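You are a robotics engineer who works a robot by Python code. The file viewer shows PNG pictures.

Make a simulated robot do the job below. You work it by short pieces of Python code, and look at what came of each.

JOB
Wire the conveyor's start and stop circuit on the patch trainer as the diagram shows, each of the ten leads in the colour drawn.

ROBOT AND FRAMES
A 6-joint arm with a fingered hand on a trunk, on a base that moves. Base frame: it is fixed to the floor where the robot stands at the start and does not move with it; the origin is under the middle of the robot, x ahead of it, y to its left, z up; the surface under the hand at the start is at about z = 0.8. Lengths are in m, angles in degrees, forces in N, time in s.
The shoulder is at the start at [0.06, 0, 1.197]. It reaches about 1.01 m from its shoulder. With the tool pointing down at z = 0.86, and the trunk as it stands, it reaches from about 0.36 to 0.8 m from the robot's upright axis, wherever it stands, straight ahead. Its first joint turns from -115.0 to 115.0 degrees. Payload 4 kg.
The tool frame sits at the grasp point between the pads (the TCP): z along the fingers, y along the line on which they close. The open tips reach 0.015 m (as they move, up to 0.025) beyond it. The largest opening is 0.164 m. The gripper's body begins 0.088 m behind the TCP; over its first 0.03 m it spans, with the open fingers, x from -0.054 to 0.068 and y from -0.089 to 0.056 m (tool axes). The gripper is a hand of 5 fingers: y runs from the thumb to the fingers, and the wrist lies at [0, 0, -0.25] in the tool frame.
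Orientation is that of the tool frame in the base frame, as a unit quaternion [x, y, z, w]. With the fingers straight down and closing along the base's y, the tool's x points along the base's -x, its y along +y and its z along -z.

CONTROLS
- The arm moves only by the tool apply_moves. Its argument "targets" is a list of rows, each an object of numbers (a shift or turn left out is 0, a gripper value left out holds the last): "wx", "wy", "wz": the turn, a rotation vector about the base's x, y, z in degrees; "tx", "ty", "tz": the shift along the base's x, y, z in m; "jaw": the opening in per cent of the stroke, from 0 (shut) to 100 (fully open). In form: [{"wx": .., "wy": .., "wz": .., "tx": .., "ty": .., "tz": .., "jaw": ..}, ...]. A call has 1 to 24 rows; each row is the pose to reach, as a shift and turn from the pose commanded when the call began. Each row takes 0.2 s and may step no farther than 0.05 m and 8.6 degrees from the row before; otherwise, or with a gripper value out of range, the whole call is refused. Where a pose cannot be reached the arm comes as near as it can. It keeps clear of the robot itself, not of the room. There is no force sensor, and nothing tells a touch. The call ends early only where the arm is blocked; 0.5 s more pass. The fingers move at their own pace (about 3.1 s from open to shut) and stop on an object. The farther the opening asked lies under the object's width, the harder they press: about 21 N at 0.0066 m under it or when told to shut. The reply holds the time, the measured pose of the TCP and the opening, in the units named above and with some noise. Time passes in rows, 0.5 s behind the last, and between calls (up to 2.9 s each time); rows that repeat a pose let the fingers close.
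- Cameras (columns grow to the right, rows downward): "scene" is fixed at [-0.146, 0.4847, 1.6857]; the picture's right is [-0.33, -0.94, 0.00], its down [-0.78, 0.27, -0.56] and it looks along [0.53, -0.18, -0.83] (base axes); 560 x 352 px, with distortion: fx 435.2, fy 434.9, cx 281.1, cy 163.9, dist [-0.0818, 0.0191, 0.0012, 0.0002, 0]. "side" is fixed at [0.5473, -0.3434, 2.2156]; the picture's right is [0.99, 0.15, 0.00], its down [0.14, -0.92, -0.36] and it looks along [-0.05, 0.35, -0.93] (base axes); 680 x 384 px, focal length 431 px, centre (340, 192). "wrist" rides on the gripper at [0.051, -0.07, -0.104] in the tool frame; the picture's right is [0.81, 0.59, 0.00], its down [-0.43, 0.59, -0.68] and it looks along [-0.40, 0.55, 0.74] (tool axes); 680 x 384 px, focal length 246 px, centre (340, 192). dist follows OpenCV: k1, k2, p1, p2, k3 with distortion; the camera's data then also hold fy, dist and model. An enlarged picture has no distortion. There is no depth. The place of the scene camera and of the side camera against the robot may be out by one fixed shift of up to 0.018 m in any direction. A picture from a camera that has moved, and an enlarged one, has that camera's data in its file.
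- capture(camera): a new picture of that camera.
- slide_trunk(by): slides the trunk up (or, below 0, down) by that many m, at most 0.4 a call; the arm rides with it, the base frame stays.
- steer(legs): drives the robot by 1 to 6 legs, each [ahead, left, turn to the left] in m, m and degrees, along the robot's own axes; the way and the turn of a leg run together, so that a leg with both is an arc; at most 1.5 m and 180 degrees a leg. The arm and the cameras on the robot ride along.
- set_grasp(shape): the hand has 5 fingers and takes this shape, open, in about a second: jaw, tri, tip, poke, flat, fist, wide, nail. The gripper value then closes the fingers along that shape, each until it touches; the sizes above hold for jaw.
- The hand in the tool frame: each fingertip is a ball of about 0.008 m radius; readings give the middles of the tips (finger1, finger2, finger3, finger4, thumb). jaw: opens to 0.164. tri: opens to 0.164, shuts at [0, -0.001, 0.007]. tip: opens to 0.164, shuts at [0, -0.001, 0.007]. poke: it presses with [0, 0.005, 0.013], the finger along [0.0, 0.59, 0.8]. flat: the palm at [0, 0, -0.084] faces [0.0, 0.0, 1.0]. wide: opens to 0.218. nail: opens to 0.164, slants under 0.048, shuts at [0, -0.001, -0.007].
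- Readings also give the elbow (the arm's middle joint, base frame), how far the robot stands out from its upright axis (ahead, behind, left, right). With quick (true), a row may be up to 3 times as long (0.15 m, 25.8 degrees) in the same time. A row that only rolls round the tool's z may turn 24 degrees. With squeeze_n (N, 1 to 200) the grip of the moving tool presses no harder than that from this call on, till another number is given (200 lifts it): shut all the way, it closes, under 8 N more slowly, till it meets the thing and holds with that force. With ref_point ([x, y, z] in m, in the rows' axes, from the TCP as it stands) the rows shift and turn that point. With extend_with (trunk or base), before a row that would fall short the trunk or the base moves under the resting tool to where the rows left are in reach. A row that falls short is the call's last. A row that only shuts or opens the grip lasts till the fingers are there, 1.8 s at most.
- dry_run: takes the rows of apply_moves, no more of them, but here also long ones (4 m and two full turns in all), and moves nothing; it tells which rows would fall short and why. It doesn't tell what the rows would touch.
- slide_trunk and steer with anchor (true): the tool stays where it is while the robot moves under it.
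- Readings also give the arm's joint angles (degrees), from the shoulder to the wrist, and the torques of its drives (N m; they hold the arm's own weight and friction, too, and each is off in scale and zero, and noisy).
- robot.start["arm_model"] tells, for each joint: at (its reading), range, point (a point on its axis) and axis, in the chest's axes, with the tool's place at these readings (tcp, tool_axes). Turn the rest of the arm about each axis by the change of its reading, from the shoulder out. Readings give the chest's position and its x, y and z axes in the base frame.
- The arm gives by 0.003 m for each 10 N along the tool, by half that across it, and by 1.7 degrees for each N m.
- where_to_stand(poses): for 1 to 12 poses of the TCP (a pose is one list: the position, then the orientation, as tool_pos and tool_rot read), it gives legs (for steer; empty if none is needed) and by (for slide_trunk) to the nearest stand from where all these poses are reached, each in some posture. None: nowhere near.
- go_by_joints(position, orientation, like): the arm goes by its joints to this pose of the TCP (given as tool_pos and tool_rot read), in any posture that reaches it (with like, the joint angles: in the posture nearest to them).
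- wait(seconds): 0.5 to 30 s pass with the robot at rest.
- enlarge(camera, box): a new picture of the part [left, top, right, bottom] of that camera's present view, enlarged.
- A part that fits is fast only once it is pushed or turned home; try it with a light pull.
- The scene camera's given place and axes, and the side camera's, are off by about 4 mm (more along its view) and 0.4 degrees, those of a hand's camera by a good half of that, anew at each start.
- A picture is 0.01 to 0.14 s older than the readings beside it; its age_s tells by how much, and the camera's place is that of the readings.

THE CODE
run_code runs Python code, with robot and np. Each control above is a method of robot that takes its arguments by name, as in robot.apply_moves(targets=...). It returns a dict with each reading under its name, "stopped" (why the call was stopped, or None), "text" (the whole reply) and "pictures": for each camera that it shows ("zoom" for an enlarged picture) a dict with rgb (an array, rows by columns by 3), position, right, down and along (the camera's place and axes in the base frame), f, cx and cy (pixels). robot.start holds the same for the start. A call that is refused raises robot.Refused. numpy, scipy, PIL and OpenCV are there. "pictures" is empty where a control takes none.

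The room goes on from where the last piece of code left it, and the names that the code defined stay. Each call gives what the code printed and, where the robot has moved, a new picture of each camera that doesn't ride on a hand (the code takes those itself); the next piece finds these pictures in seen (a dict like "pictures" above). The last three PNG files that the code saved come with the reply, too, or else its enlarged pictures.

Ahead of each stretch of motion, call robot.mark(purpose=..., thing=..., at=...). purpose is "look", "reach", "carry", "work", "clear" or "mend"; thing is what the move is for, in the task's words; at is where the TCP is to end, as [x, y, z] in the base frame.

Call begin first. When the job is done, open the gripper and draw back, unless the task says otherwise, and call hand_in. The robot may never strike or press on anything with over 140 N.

Request:
begin()

```text
The code runs in /workdir/runs/start0.
clock: 0.0
tool_pos: [0.4872, 0.1824, 1.0596]
tool_rot: [0.0, 1.0, -0.001, -0.001]
gripper_width: 0.1639
shape: jaw
fingertips: [[0.0843, -0.028, 0.0074], [0.0533, 0.0731, 0.0074], [-0.0529, 0.0729, 0.0068], [-0.0849, -0.0277, 0.0064], [-0.0003, -0.0889, 0.006]]
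joint angles: [-23.0, 13.6, 0.0, 114.7, 0.0, 51.6, -67.1]
joint torques: [-0.11, -16.18, -0.75, -6.68, 0.0, -0.07, 0.08]
elbow: [0.1695, 0.0492, 1.5317]
trunk travel left (down, up): [-0.725, 0.265]
robot x, y, heading: [0.0003, -0.002, -0.2]
stands out: [0.583, 0.308, 0.308, 0.308]
chest position: [0.0019, 0.0022, 1.1968]
chest axes: [[1.0, 0.0, -0.0011], [0.0, 1.0, -0.0014], [0.0011, 0.0014, 1.0]]
at 0 s; pictures: scene, side
```

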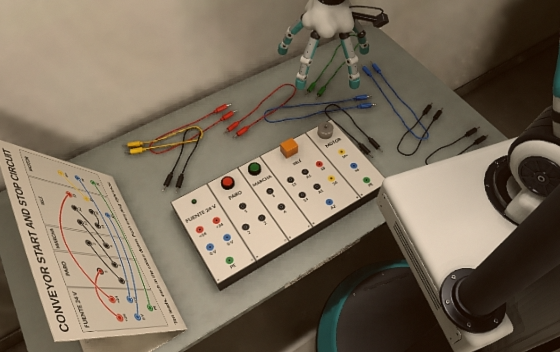

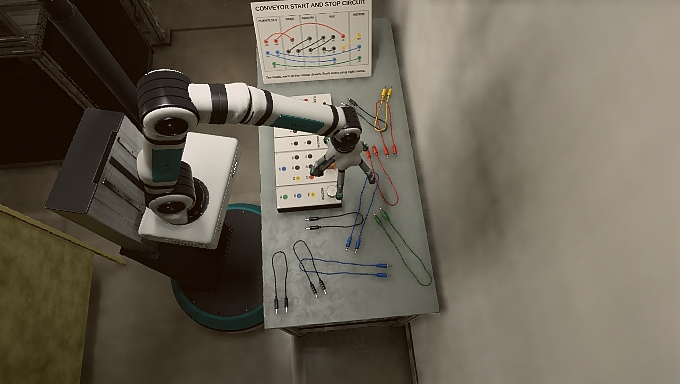

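```python
from PIL import Image
import cv2, json
print(robot.start.keys())
print(robot.start['arm_model'])
for k,v in robot.start['pictures'].items():
    print(k,{a:b for a,b in v.items() if a!='rgb'})
def sv(p,name,s=1):
    im=Image.fromarray(np.asarray(p['rgb']).astype(np.uint8))
    if s!=1: im=im.resize((int(im.width*s),int(im.height*s)),Image.LANCZOS)
    im.save(name)
z1=robot.enlarge(camera='side',box=[245,0,385,90])['pictures']['zoom']
print({a:b for a,b in z1.items() if a!='rgb'}, z1['rgb'].shape)
sv(z1,'a.png',1.5)
z2=robot.enlarge(camera='scene',box=[0,130,200,352])['pictures']['zoom']
sv(z2,'b.png',1.5)
z3=robot.enlarge(camera='scene',box=[160,110,400,300])['pictures']['zoom']
sv(z3,'c.png',1.5)
print(z2['rgb'].shape,z3['rgb'].shape)
```

```text
dict_keys(['stopped', 'text', 'clock', 'tool_pos', 'tool_rot', 'gripper_width', 'shape', 'fingertips', 'joint angles', 'joint torques', 'elbow', 'trunk travel left (down, up)', 'robot x, y, heading', 'stands out', 'chest position', 'chest axes', 'pictures', 'arm_model'])
{'at': [-22.96, 13.63, 0.0, 114.71, 0.02, 51.65, -67.06], 'range': [[-112.0, 112.0], [-18.0, 155.0], [0.0, 0.0], [2.0, 147.0], [-164.0, 164.0], [-81.0, 81.0], [-172.0, 172.0]], 'point': [[0.0588, -0.0016, -0.0996], [0.0587, -0.0017, 0.0004], [0.0816, 0.0079, 0.1033], [0.1698, 0.045, 0.3342], [0.2855, 0.0941, 0.2847], [0.4842, 0.1784, 0.1146], [0.4843, 0.1785, 0.0446]], 'axis': [[0.0011, 0.0014, -1.0], [-0.3901, 0.9208, 0.0009], [0.0, 0.0, 0.0], [-0.3901, 0.9208, 0.0009], [0.7229, 0.3068, -0.6191], [-0.3899, 0.9209, 0.0012], [0.0012, 0.0018, -1.0]], 'slides': [False, False, False, False, False, False, False], 'tcp': [0.4845, 0.1788, -0.1355], 'tool_axes': [[-1.0, 0.0, -0.0012], [0.0, 1.0, 0.0018], [0.0012, 0.0018, -1.0]]}
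scene {'position': array([-0.146 ,  0.4847,  1.6857]), 'right': array([-0.3271, -0.945 ,  0.    ]), 'down': array([-0.7817,  0.2706, -0.5619]), 'along': array([ 0.531 , -0.1838, -0.8272]), 'f': 435.2, 'cx': 281.1, 'cy': 163.9, 'fy': 434.9, 'dist': array([-0.0818,  0.0191,  0.0012,  0.0002,  0.    ]), 'model': 'radial', 'age_s': 0.042}
wrist {'position': array([0.4362, 0.112 , 1.1606]), 'right': array([-0.8082,  0.5889, -0.0009]), 'down': array([0.4335, 0.5961, 0.6758]), 'along': array([ 0.3985,  0.5458, -0.7372]), 'f': 245.9, 'cx': 340.0, 'cy': 192.0, 'age_s': 0.047}
side {'position': array([ 0.5473, -0.3434,  2.2156]), 'right': array([0.9883, 0.1524, 0.    ]), 'down': array([ 0.1425, -0.9238, -0.3554]), 'along': array([-0.0542,  0.3512, -0.9347]), 'f': 430.6, 'cx': 340.0, 'cy': 192.0, 'age_s': 0.025}
{'position': array([ 0.5473, -0.3434,  2.2156]), 'right': array([0.9883, 0.1524, 0.    ]), 'down': array([ 0.1425, -0.9238, -0.3554]), 'along': array([-0.0542,  0.3512, -0.9347]), 'f': 1837.1, 'cx': 446.7, 'cy': 819.2, 'age_s': 0.025} (384, 680, 3)
(350, 560, 3) (350, 560, 3)
at 0 s; pictures: a.png, b.png, c.png
```

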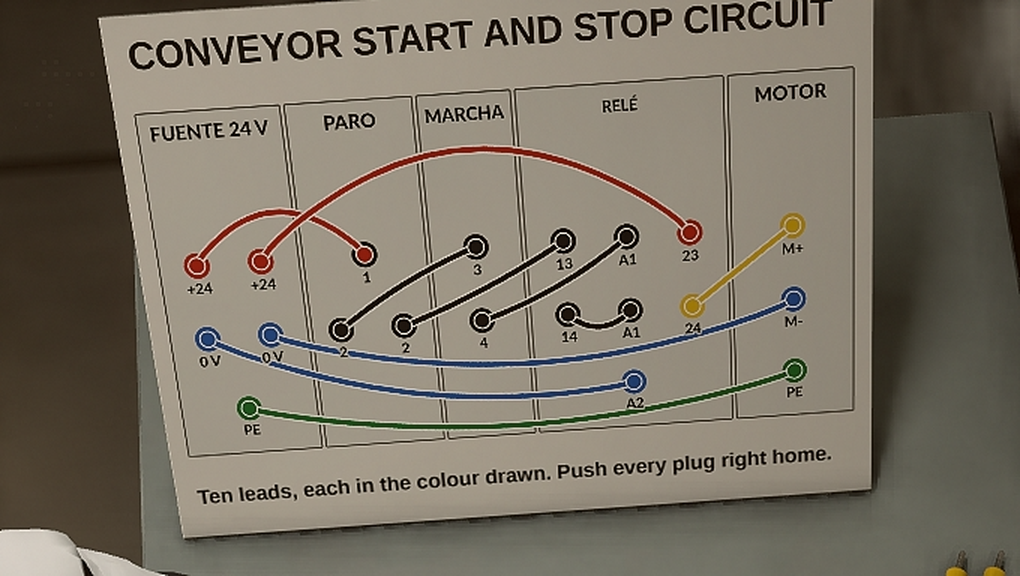

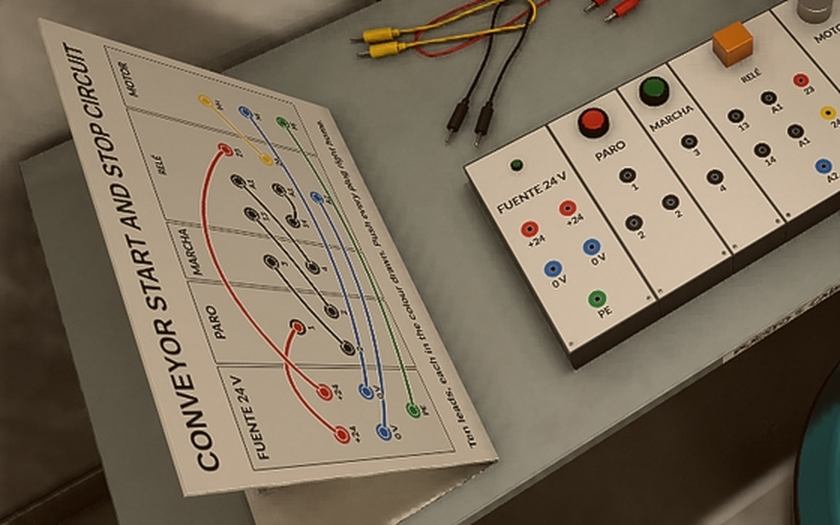

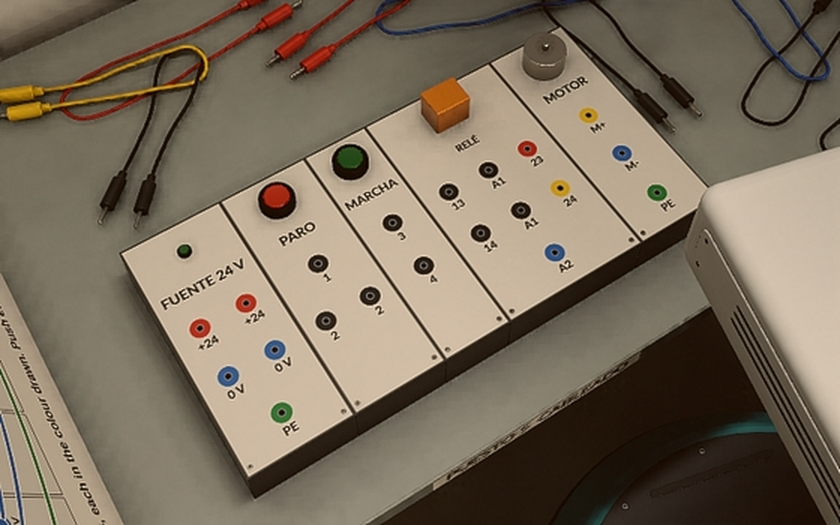

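```python
def zoom(cam,box,name=None,s=1.5):
    z=robot.enlarge(camera=cam,box=box)['pictures']['zoom']
    if name: sv(z,name,s)
    return z
za=zoom('side',[310,75,470,165],'a.png')
zb=zoom('side',[290,150,470,255],'b.png')
zc=zoom('side',[255,225,445,330],'c.png')
```

```text
at 0 s; pictures: a.png, b.png, c.png
```

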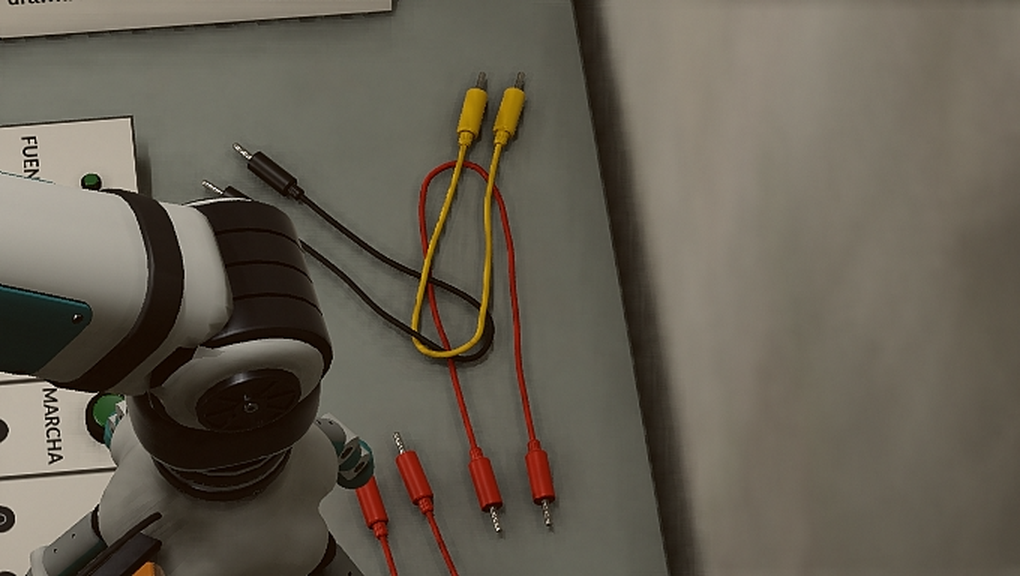

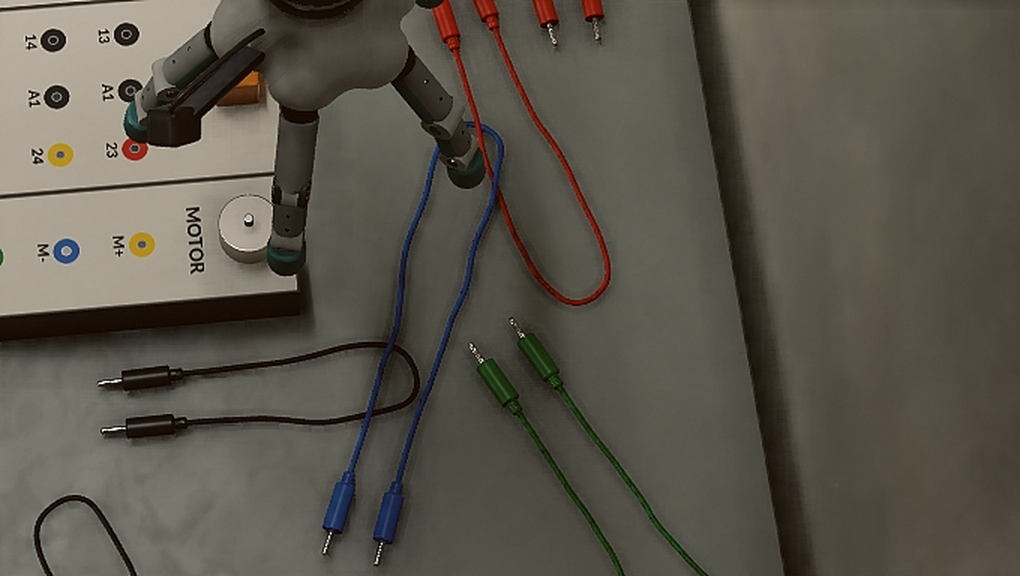

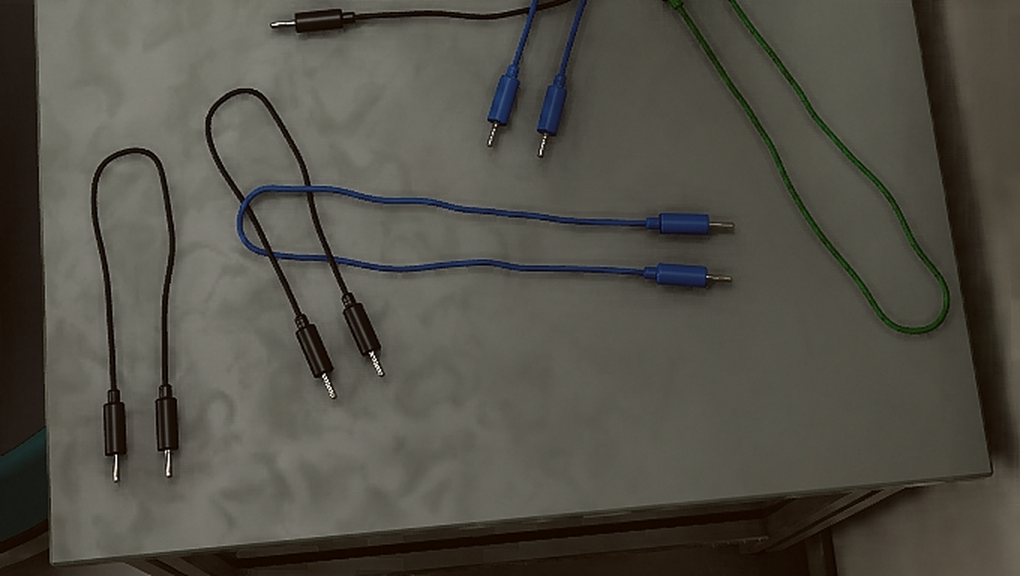

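```python
zd=zoom('scene',[110,80,280,195],'a.png',1.8)
ze=zoom('scene',[280,40,500,180],'b.png',1.8)
w0=robot.capture(camera='wrist')['pictures']['wrist']
sv(w0,'c.png',1.6)
```

```text
at 0 s; pictures: a.png, b.png, c.png
```

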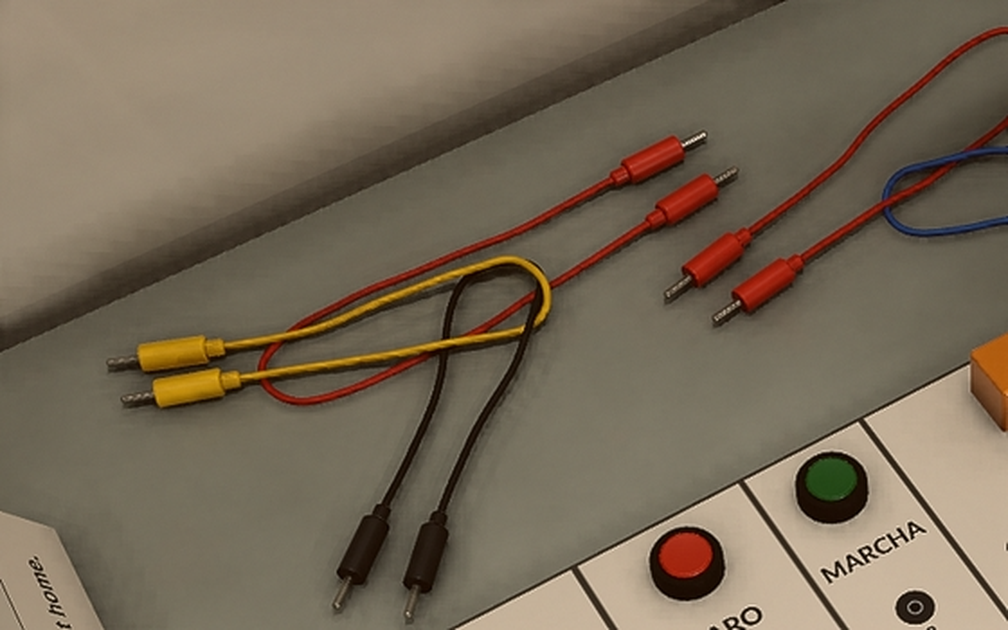

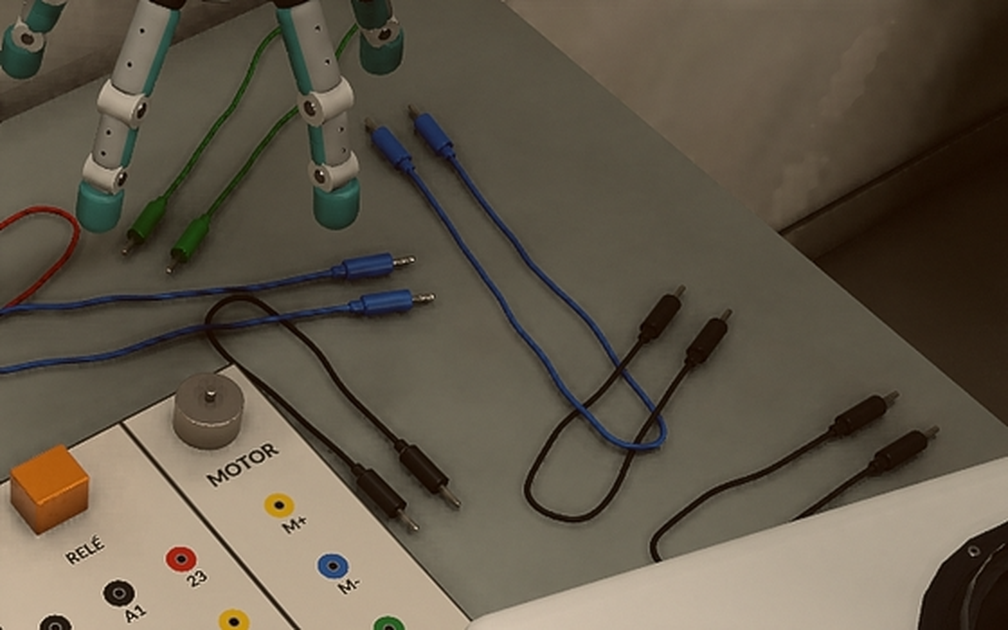

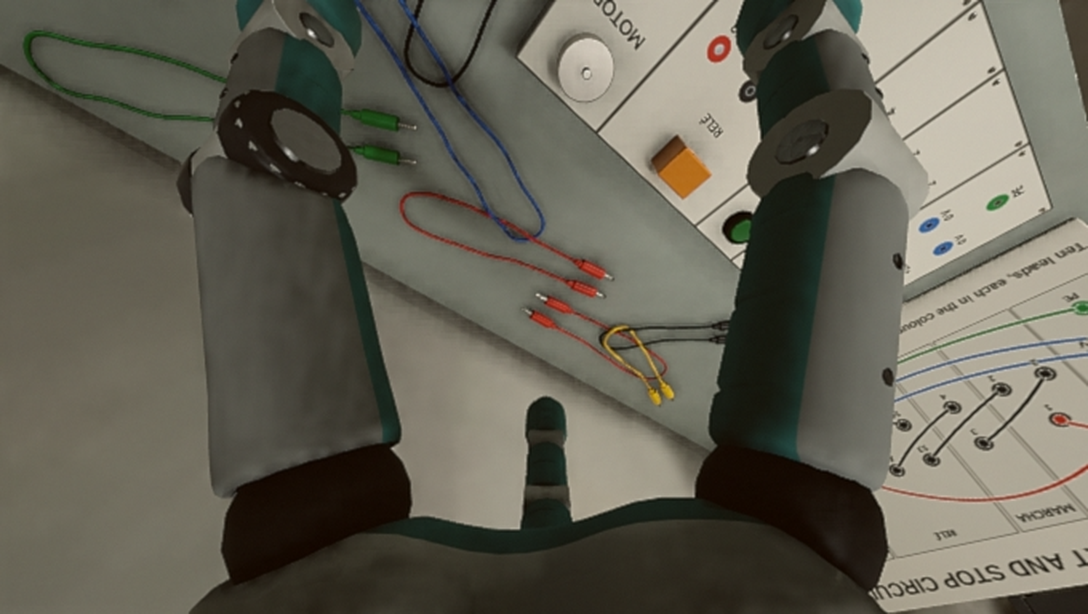

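```python
from scipy.spatial.transform import Rotation as Rot
np.set_printoptions(precision=4,suppress=True,linewidth=160)
def ray(p,u,v):
    x=(u-p['cx'])/p['f']; y=(v-p['cy'])/p.get('fy',p['f'])
    if 'dist' in p and p['dist'] is not None:
        K=np.array([[p['f'],0,p['cx']],[0,p.get('fy',p['f']),p['cy']],[0,0,1.]])
        x,y=cv2.undistortPoints(np.array([[[u,v]]],float),K,np.array(p['dist'],float))[0,0]
    d=np.array(p['along'])+x*np.array(p['right'])+y*np.array(p['down'])
    return np.array(p['position'],float),d/np.linalg.norm(d)
def onz(p,u,v,z):
    o,d=ray(p,u,v); return o+d*(z-o[2])/d[2]
def proj(p,X):
    q=np.asarray(X,float)-p['position']
    z=q@p['along']; x=q@p['right']/z; y=q@p['down']/z
    if 'dist' in p and p['dist'] is not None:
        k1,k2,p1,p2,k3=p['dist']; r2=x*x+y*y; g=1+k1*r2+k2*r2*r2+k3*r2**3
        x,y=x*g+2*p1*x*y+p2*(r2+2*x*x), y*g+p1*(r2+2*y*y)+2*p2*x*y
    return np.stack([p['cx']+p['f']*x,p['cy']+p.get('fy',p['f'])*y],-1)
def tri(rs):
    A=np.zeros((3,3));b=np.zeros(3)
    for o,d in rs:
        M=np.eye(3)-np.outer(d,d);A+=M;b+=M@o
    X=np.linalg.solve(A,b)
    return X,[np.linalg.norm(np.cross(X-o,d)) for o,d in rs]
s1=zoom('side',[265,130,378,215],'a.png',2)
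s2=zoom('scene',[280,140,385,215],'b.png',2)
s3=zoom('scene',[185,190,290,275],'c.png',2)
for s in (s1,s2,s3): print({a:b for a,b in s.items() if a!='rgb'})
```

```text
{'position': array([ 0.5473, -0.3434,  2.2156]), 'right': array([0.9883, 0.1524, 0.    ]), 'down': array([ 0.1425, -0.9238, -0.3554]), 'along': array([-0.0542,  0.3512, -0.9347]), 'f': 1945.1, 'cx': 423.6, 'cy': 280.1, 'age_s': 0.025}
{'position': array([-0.146 ,  0.4847,  1.6857]), 'right': array([-0.3271, -0.945 ,  0.    ]), 'down': array([-0.7817,  0.2706, -0.5619]), 'along': array([ 0.531 , -0.1838, -0.8272]), 'f': 2020.0, 'cx': 39.9, 'cy': 111.6, 'age_s': 0.042}
{'position': array([-0.146 ,  0.4847,  1.6857]), 'right': array([-0.3271, -0.945 ,  0.    ]), 'down': array([-0.7817,  0.2706, -0.5619]), 'along': array([ 0.531 , -0.1838, -0.8272]), 'f': 1771.2, 'cx': 459.0, 'cy': -106.5, 'age_s': 0.042}
at 0 s; pictures: a.png, b.png, c.png
```

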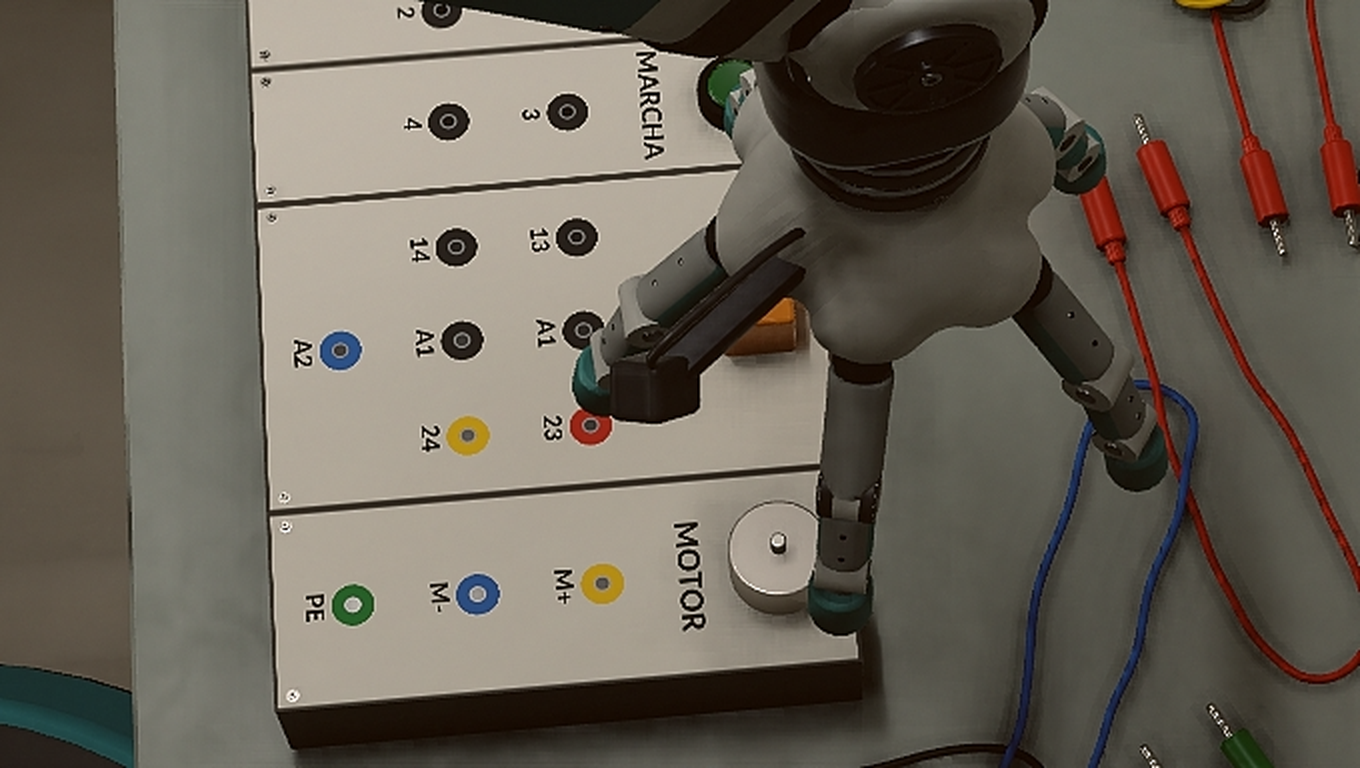

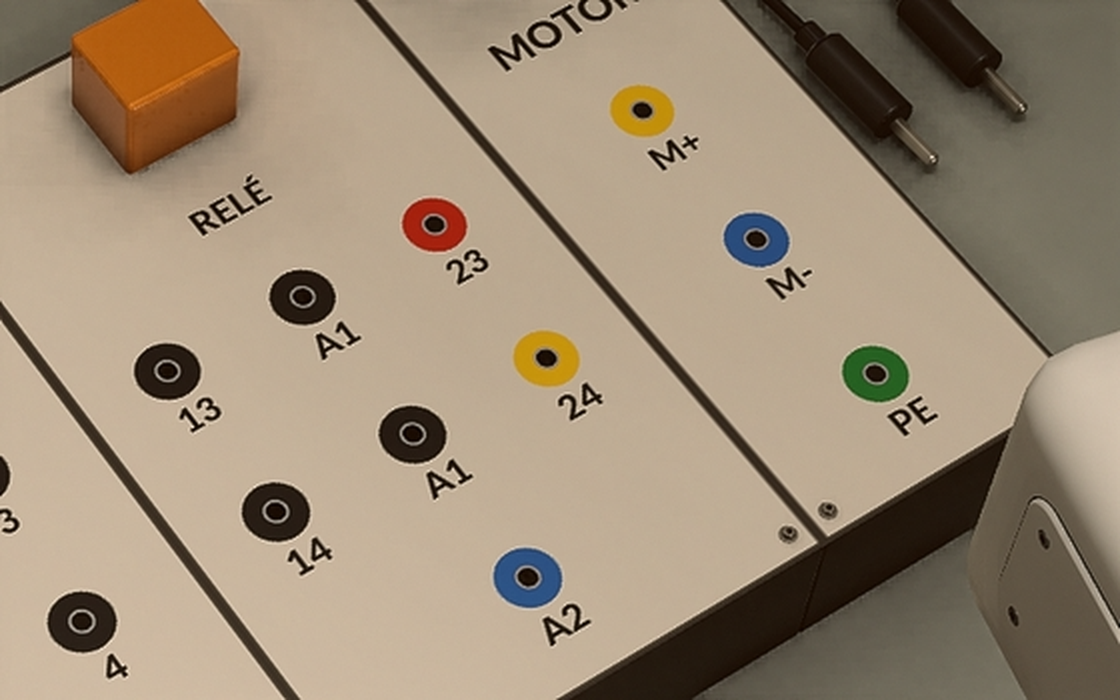

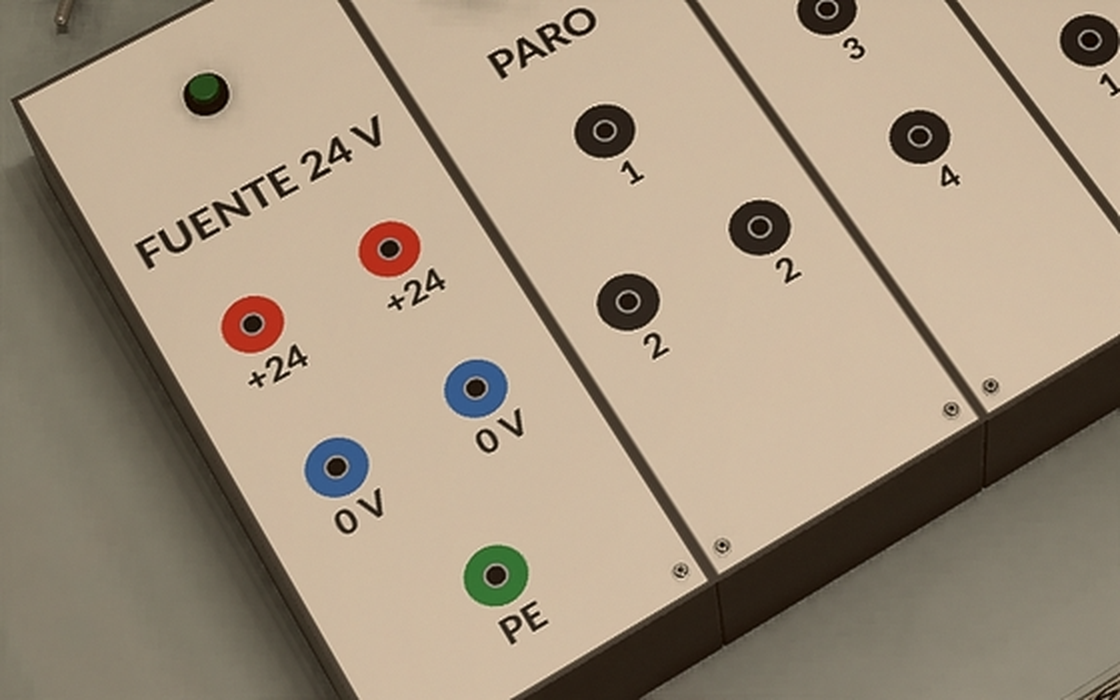

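```python
def R_(p,u,v,s): return ray(p,(u+.5)/s-.5,(v+.5)/s-.5)
side_s={'4':(448,121),'14':(456,247),'13':(576,237),'A1l':(462,341),'A1u':(583,330),'24':(468,436),'23':(590,426),'A2':(340,351),'M+':(602,583),'M-':(477,594),'PEm':(352,605)}
scene_s={'4':(82,621),'14':(275,511),'13':(167,371),'A1l':(412,434),'A1u':(302,296),'24':(546,358),'23':(434,224),'A2':(527,577),'M+':(642,110),'M-':(756,239),'PEm':(875,373)}
for k in side_s:
    X,e=tri([R_(s1,*side_s[k],2),R_(s2,*scene_s[k],2)]); print(k,X,np.round(e,4))
sc3={'+24l':(252,324),'+24r':(389,248),'0Vl':(336,467),'0Vr':(475,388),'PEf':(495,575),'1':(604,130),'2l':(628,301),'2r':(759,227),'3':(827,9),'4':(919,136)}
for k in sc3:
    o,d=R_(s3,*sc3[k],2); print(k,o+d*(0.84-o[2])/d[2])
# plug pin tips
for (a,b) in [((za,482,73,1.5),(zd,122,400,1.8)),((za,521,73,1.5),(zd,108,365,1.8)),((za,498,531,1.5),(zd,736,173,1.8)),((za,234,145,1.5),(zd,336,609,1.8)),((zb,98,384,1.5),(ze,415,530,1.8)),((zb,101,432,1.5),(ze,458,508,1.8)),((zc,116,481,1.5),(ze,938,429,1.8)),((zc,734,227,1.5),(ze,368,119,1.8))]:
    X,e=tri([R_(*a),R_(*b)]);print(X,np.round(e,4))
# fingertips
st=robot.start
Rt=Rot.from_quat(st['tool_rot']).as_matrix()
F=np.array(st['fingertips'])@Rt.T+st['tool_pos']
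print(F)
print('side',proj(s1,F)*2)
print('scene',proj(ze,F)*1.8)
```

```text
4 [0.2852 0.3329 0.8441] [0.0022 0.0022]
14 [0.2985 0.2794 0.844 ] [0.002 0.002]
13 [0.344  0.2906 0.8445] [0.0021 0.0021]
A1l [0.3082 0.2404 0.8437] [0.0018 0.0018]
A1u [0.3537 0.2517 0.8449] [0.0019 0.0019]
24 [0.3178 0.2014 0.844 ] [0.0016 0.0016]
23 [0.3633 0.2126 0.8446] [0.0018 0.0018]
A2 [0.2625 0.2292 0.8434] [0.0018 0.0018]
M+ [0.3787 0.1495 0.8452] [0.0013 0.0013]
M- [0.333  0.1382 0.8446] [0.0013 0.0013]
PEm [0.2874 0.1269 0.8441] [0.0013 0.0013]
+24l [0.2935 0.5171 0.84  ]
+24r [0.3033 0.4778 0.84  ]
0Vl [0.2473 0.506  0.84  ]
0Vr [0.2569 0.4667 0.84  ]
PEf [0.206  0.4752 0.84  ]
1 [0.3188 0.414  0.84  ]
2l [0.2677 0.4223 0.84  ]
2r [0.2771 0.3832 0.84  ]
3 [0.3351 0.345  0.84  ]
4 [0.2891 0.3339 0.84  ]
[0.5745 0.6471 0.8085] [0.0035 0.0035]
[0.5977 0.6509 0.8078] [0.0032 0.0032]
[0.6182 0.3438 0.8062] [0.0018 0.0018]
[0.4334 0.575  0.806 ] [0.0032 0.0032]
[0.3631 0.068  0.8049] [0.0011 0.0011]
[0.37   0.0378 0.8036] [0.0007 0.0007]
[ 0.3292 -0.251   0.8063] [0.001 0.001]
[ 0.6729 -0.0459  0.8081] [0.0001 0.0001]
[[0.4029 0.1544 1.0524]
 [0.4339 0.2555 1.0522]
 [0.5401 0.2553 1.0525]
 [0.5721 0.1547 1.0531]
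 [0.4875 0.0935 1.0538]]
side [[ 642.3693  354.8231]
 [ 785.0919   95.0103]
 [1099.3325  138.2949]
 [1157.1522  426.0911]
 [ 870.5848  562.6774]]
scene [[302.2914 204.8912]
 [ 72.7007 211.2531]
 [ -1.5641  61.6915]
 [165.8946 -23.9266]
 [346.3659  55.2478]]
at 0 s; pictures: none, as the robot has not moved
```

```python
# keep fingertip pictures of the start pose for calibration
cal0={'r':robot.start,'scene':zoom('scene',[268,10,380,95]),'side':zoom('side',[295,130,395,205])}
robot.mark(purpose='reach',thing='first lead plug',at=[0.45,0.05,0.82])
r=robot.set_grasp(shape='tip')
print(r['text'])
sv(cal0['scene'],'a.png',2)
z=zoom('scene',[240,0,410,105],'b.png',2)
w=robot.capture(camera='wrist')['pictures']['wrist']; sv(w,'c.png',1.6)
```

```text
clock: 0.9
tool_pos: [0.487, 0.1828, 1.0596]
tool_rot: [0.0, 1.0, -0.001, -0.001]
gripper_width: 0.1639
shape: tip
fingertips: [[0.1094, -0.0357, -0.0088], [0.0533, 0.0731, 0.0074], [-0.0529, 0.0729, 0.0068], [-0.1106, -0.036, -0.009], [-0.0003, -0.0889, 0.006]]
joint angles: [-23.0, 13.7, 0.0, 114.7, 0.0, 51.7, -67.0]
joint torques: [-0.11, -16.0, -1.12, -6.49, 0.01, 0.03, 0.12]
elbow: [0.1712, 0.0472, 1.5313]
trunk travel left (down, up): [-0.725, 0.265]
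robot x, y, heading: [0.0003, -0.002, -0.2]
stands out: [0.61, 0.308, 0.308, 0.308]
chest position: [0.0019, 0.0022, 1.1968]
chest axes: [[1.0, 0.0, -0.0011], [0.0, 1.0, -0.0014], [0.0011, 0.0014, 1.0]]
at 1 s; pictures: scene, side, a.png, b.png, c.png
```

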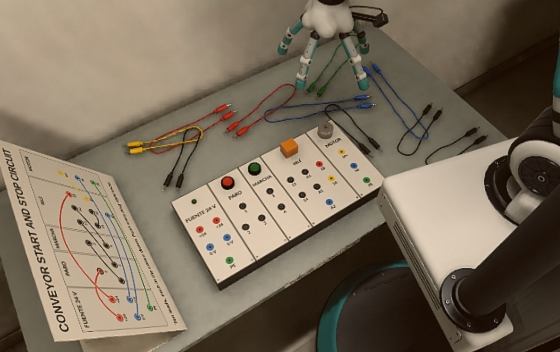

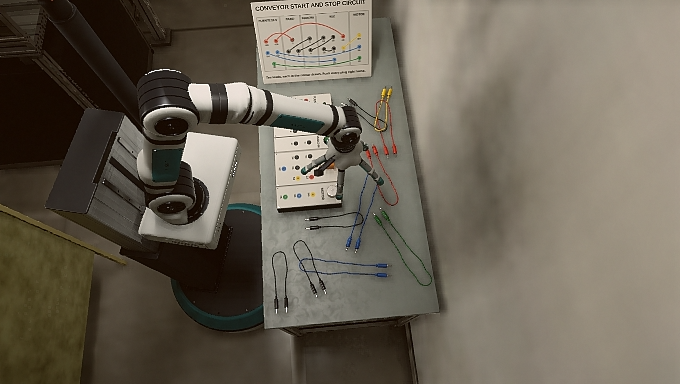

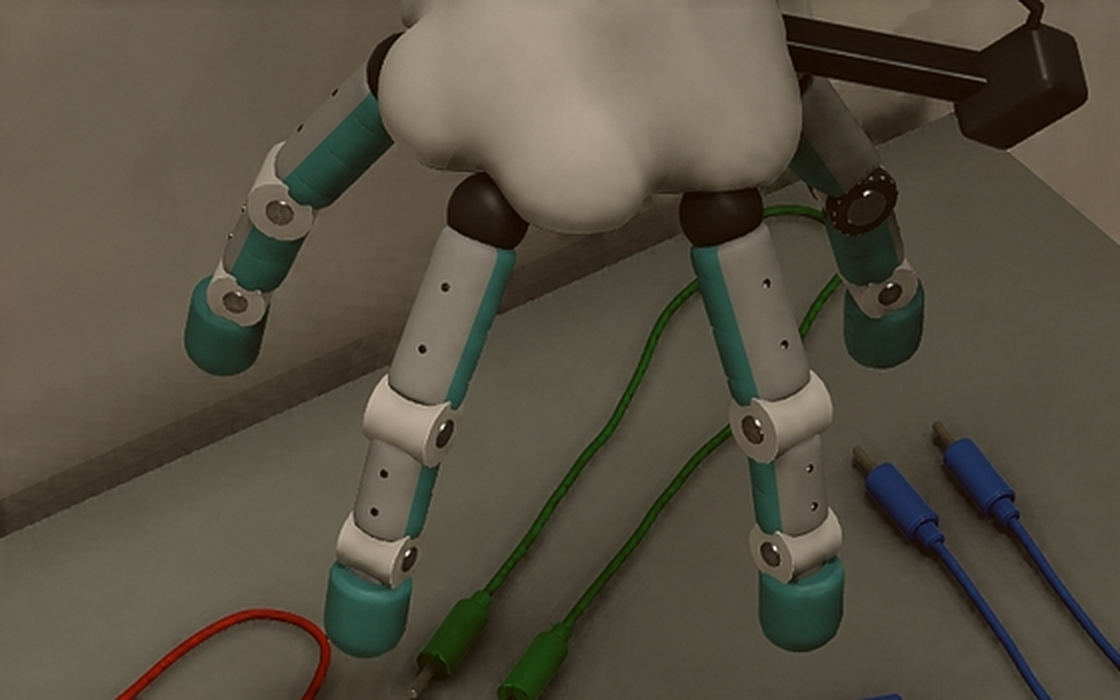

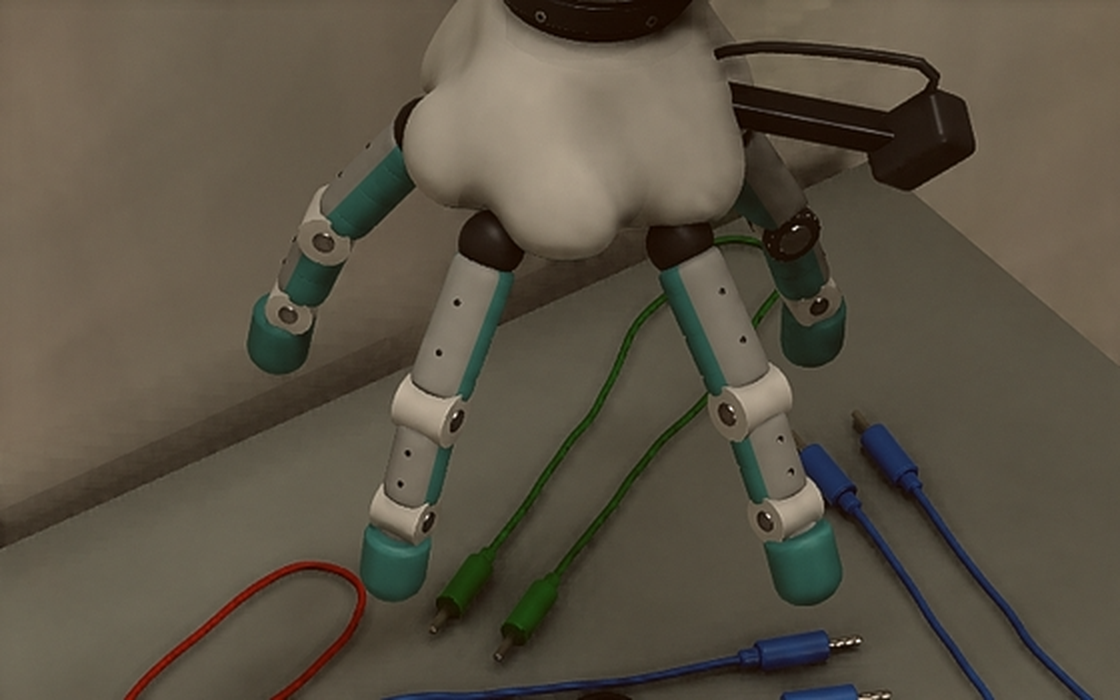

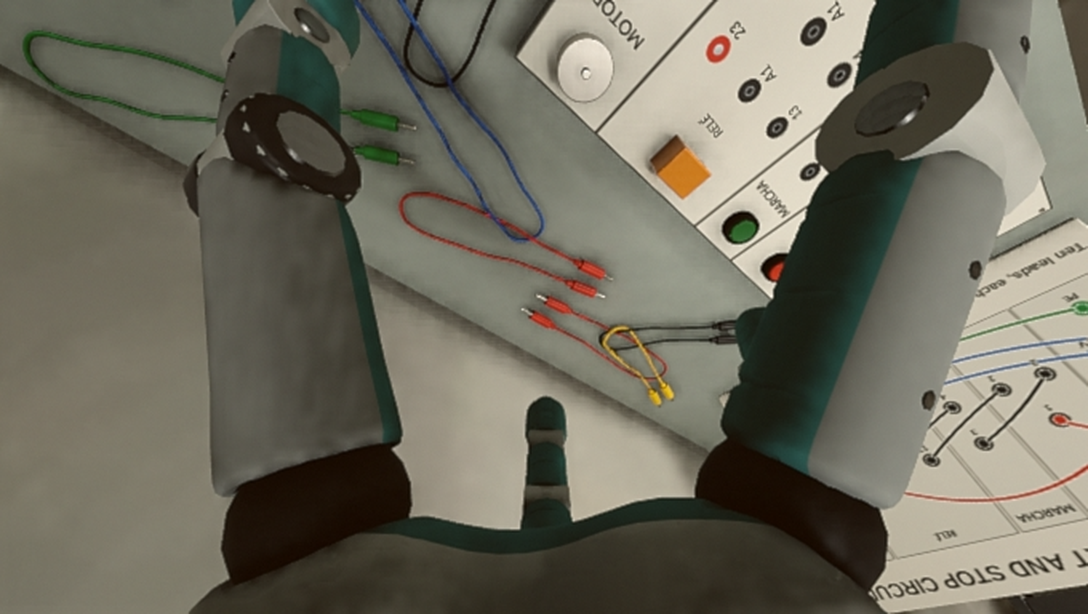

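```python
import time
from scipy.optimize import least_squares, minimize
from scipy.ndimage import map_coordinates, gaussian_filter
AM=robot.start['arm_model']
def ortho(p,c,ex,ey,half,res):
    n=int(round(half/res)); g=np.arange(-n,n+1)*res
    X=c+g[None,:,None]*ex+g[:,None,None]*ey
    uv=proj(p,X)
    return cv2.remap(np.asarray(p['rgb']),uv[...,0].astype(np.float32),uv[...,1].astype(np.float32),cv2.INTER_CUBIC)
def tiles(cam,x0,y0,x1,y1):
    W,H=(113,64) if cam!='scene' else (93,58)
    out=[]
    for y in np.arange(y0,y1,H-8):
        for x in np.arange(x0,x1,W-8):
            out.append(zoom(cam,[int(x),int(y),int(x)+W,int(y)+H]))
    return out
def mosaic(ps,xr,yr,z,res=0.0005,fix=None):
    # picture: up = +x, left = +y
    xs=np.arange(xr[1],xr[0],-res); ys=np.arange(yr[1],yr[0],-res)
    X=np.zeros((len(xs),len(ys),3)); X[...,0]=xs[:,None]; X[...,1]=ys[None,:]; X[...,2]=z
    out=np.zeros((len(xs),len(ys),3),np.uint8); best=np.zeros((len(xs),len(ys)))
    for p in ps:
        if fix: p=fix(p)
        uv=proj(p,X); h,w=p['rgb'].shape[:2]
        m=np.minimum(np.minimum(uv[...,0],w-1-uv[...,0]),np.minimum(uv[...,1],h-1-uv[...,1]))
        im=cv2.remap(np.asarray(p['rgb']),uv[...,0].astype(np.float32),uv[...,1].astype(np.float32),cv2.INTER_LINEAR)
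        k=m>best; out[k]=im[k]; best[k]=m[k]
    return out
def grid(im,xr,yr,res,step=0.05,gain=1.5):
    im=np.clip(im.astype(float)*gain,0,255).astype(np.uint8).copy()
    for x in np.arange(np.ceil(xr[0]/step)*step,xr[1],step):
        v=int(round((xr[1]-x)/res)); cv2.putText(im,'%.2f'%x,(2,v-2),0,0.4,(255,255,0),1)
        for y in np.arange(np.ceil(yr[0]/step)*step,yr[1],step):
            u=int(round((yr[1]-y)/res)); cv2.drawMarker(im,(u,v),(255,255,0),cv2.MARKER_CROSS,5,1)
    for y in np.arange(np.ceil(yr[0]/step)*step,yr[1],step):
        u=int(round((yr[1]-y)/res)); cv2.putText(im,'%.2f'%y,(u-14,12),0,0.4,(255,255,0),1)
    return im
t=time.time()
TS0=tiles('side',255,70,445,330); TC0=tiles('scene',110,25,500,295)
print(len(TS0),len(TC0),time.time()-t)
xr,yr=(0.1,0.85),(-0.32,0.75)
Image.fromarray(grid(mosaic(TS0,xr,yr,0.807,0.0007),xr,yr,0.0007)).save('a.png')
Image.fromarray(grid(mosaic(TC0,xr,yr,0.807,0.0007),xr,yr,0.0007)).save('b.png')
```

```text
10 30 29.692667722702026
at 1 s; pictures: a.png, b.png
```

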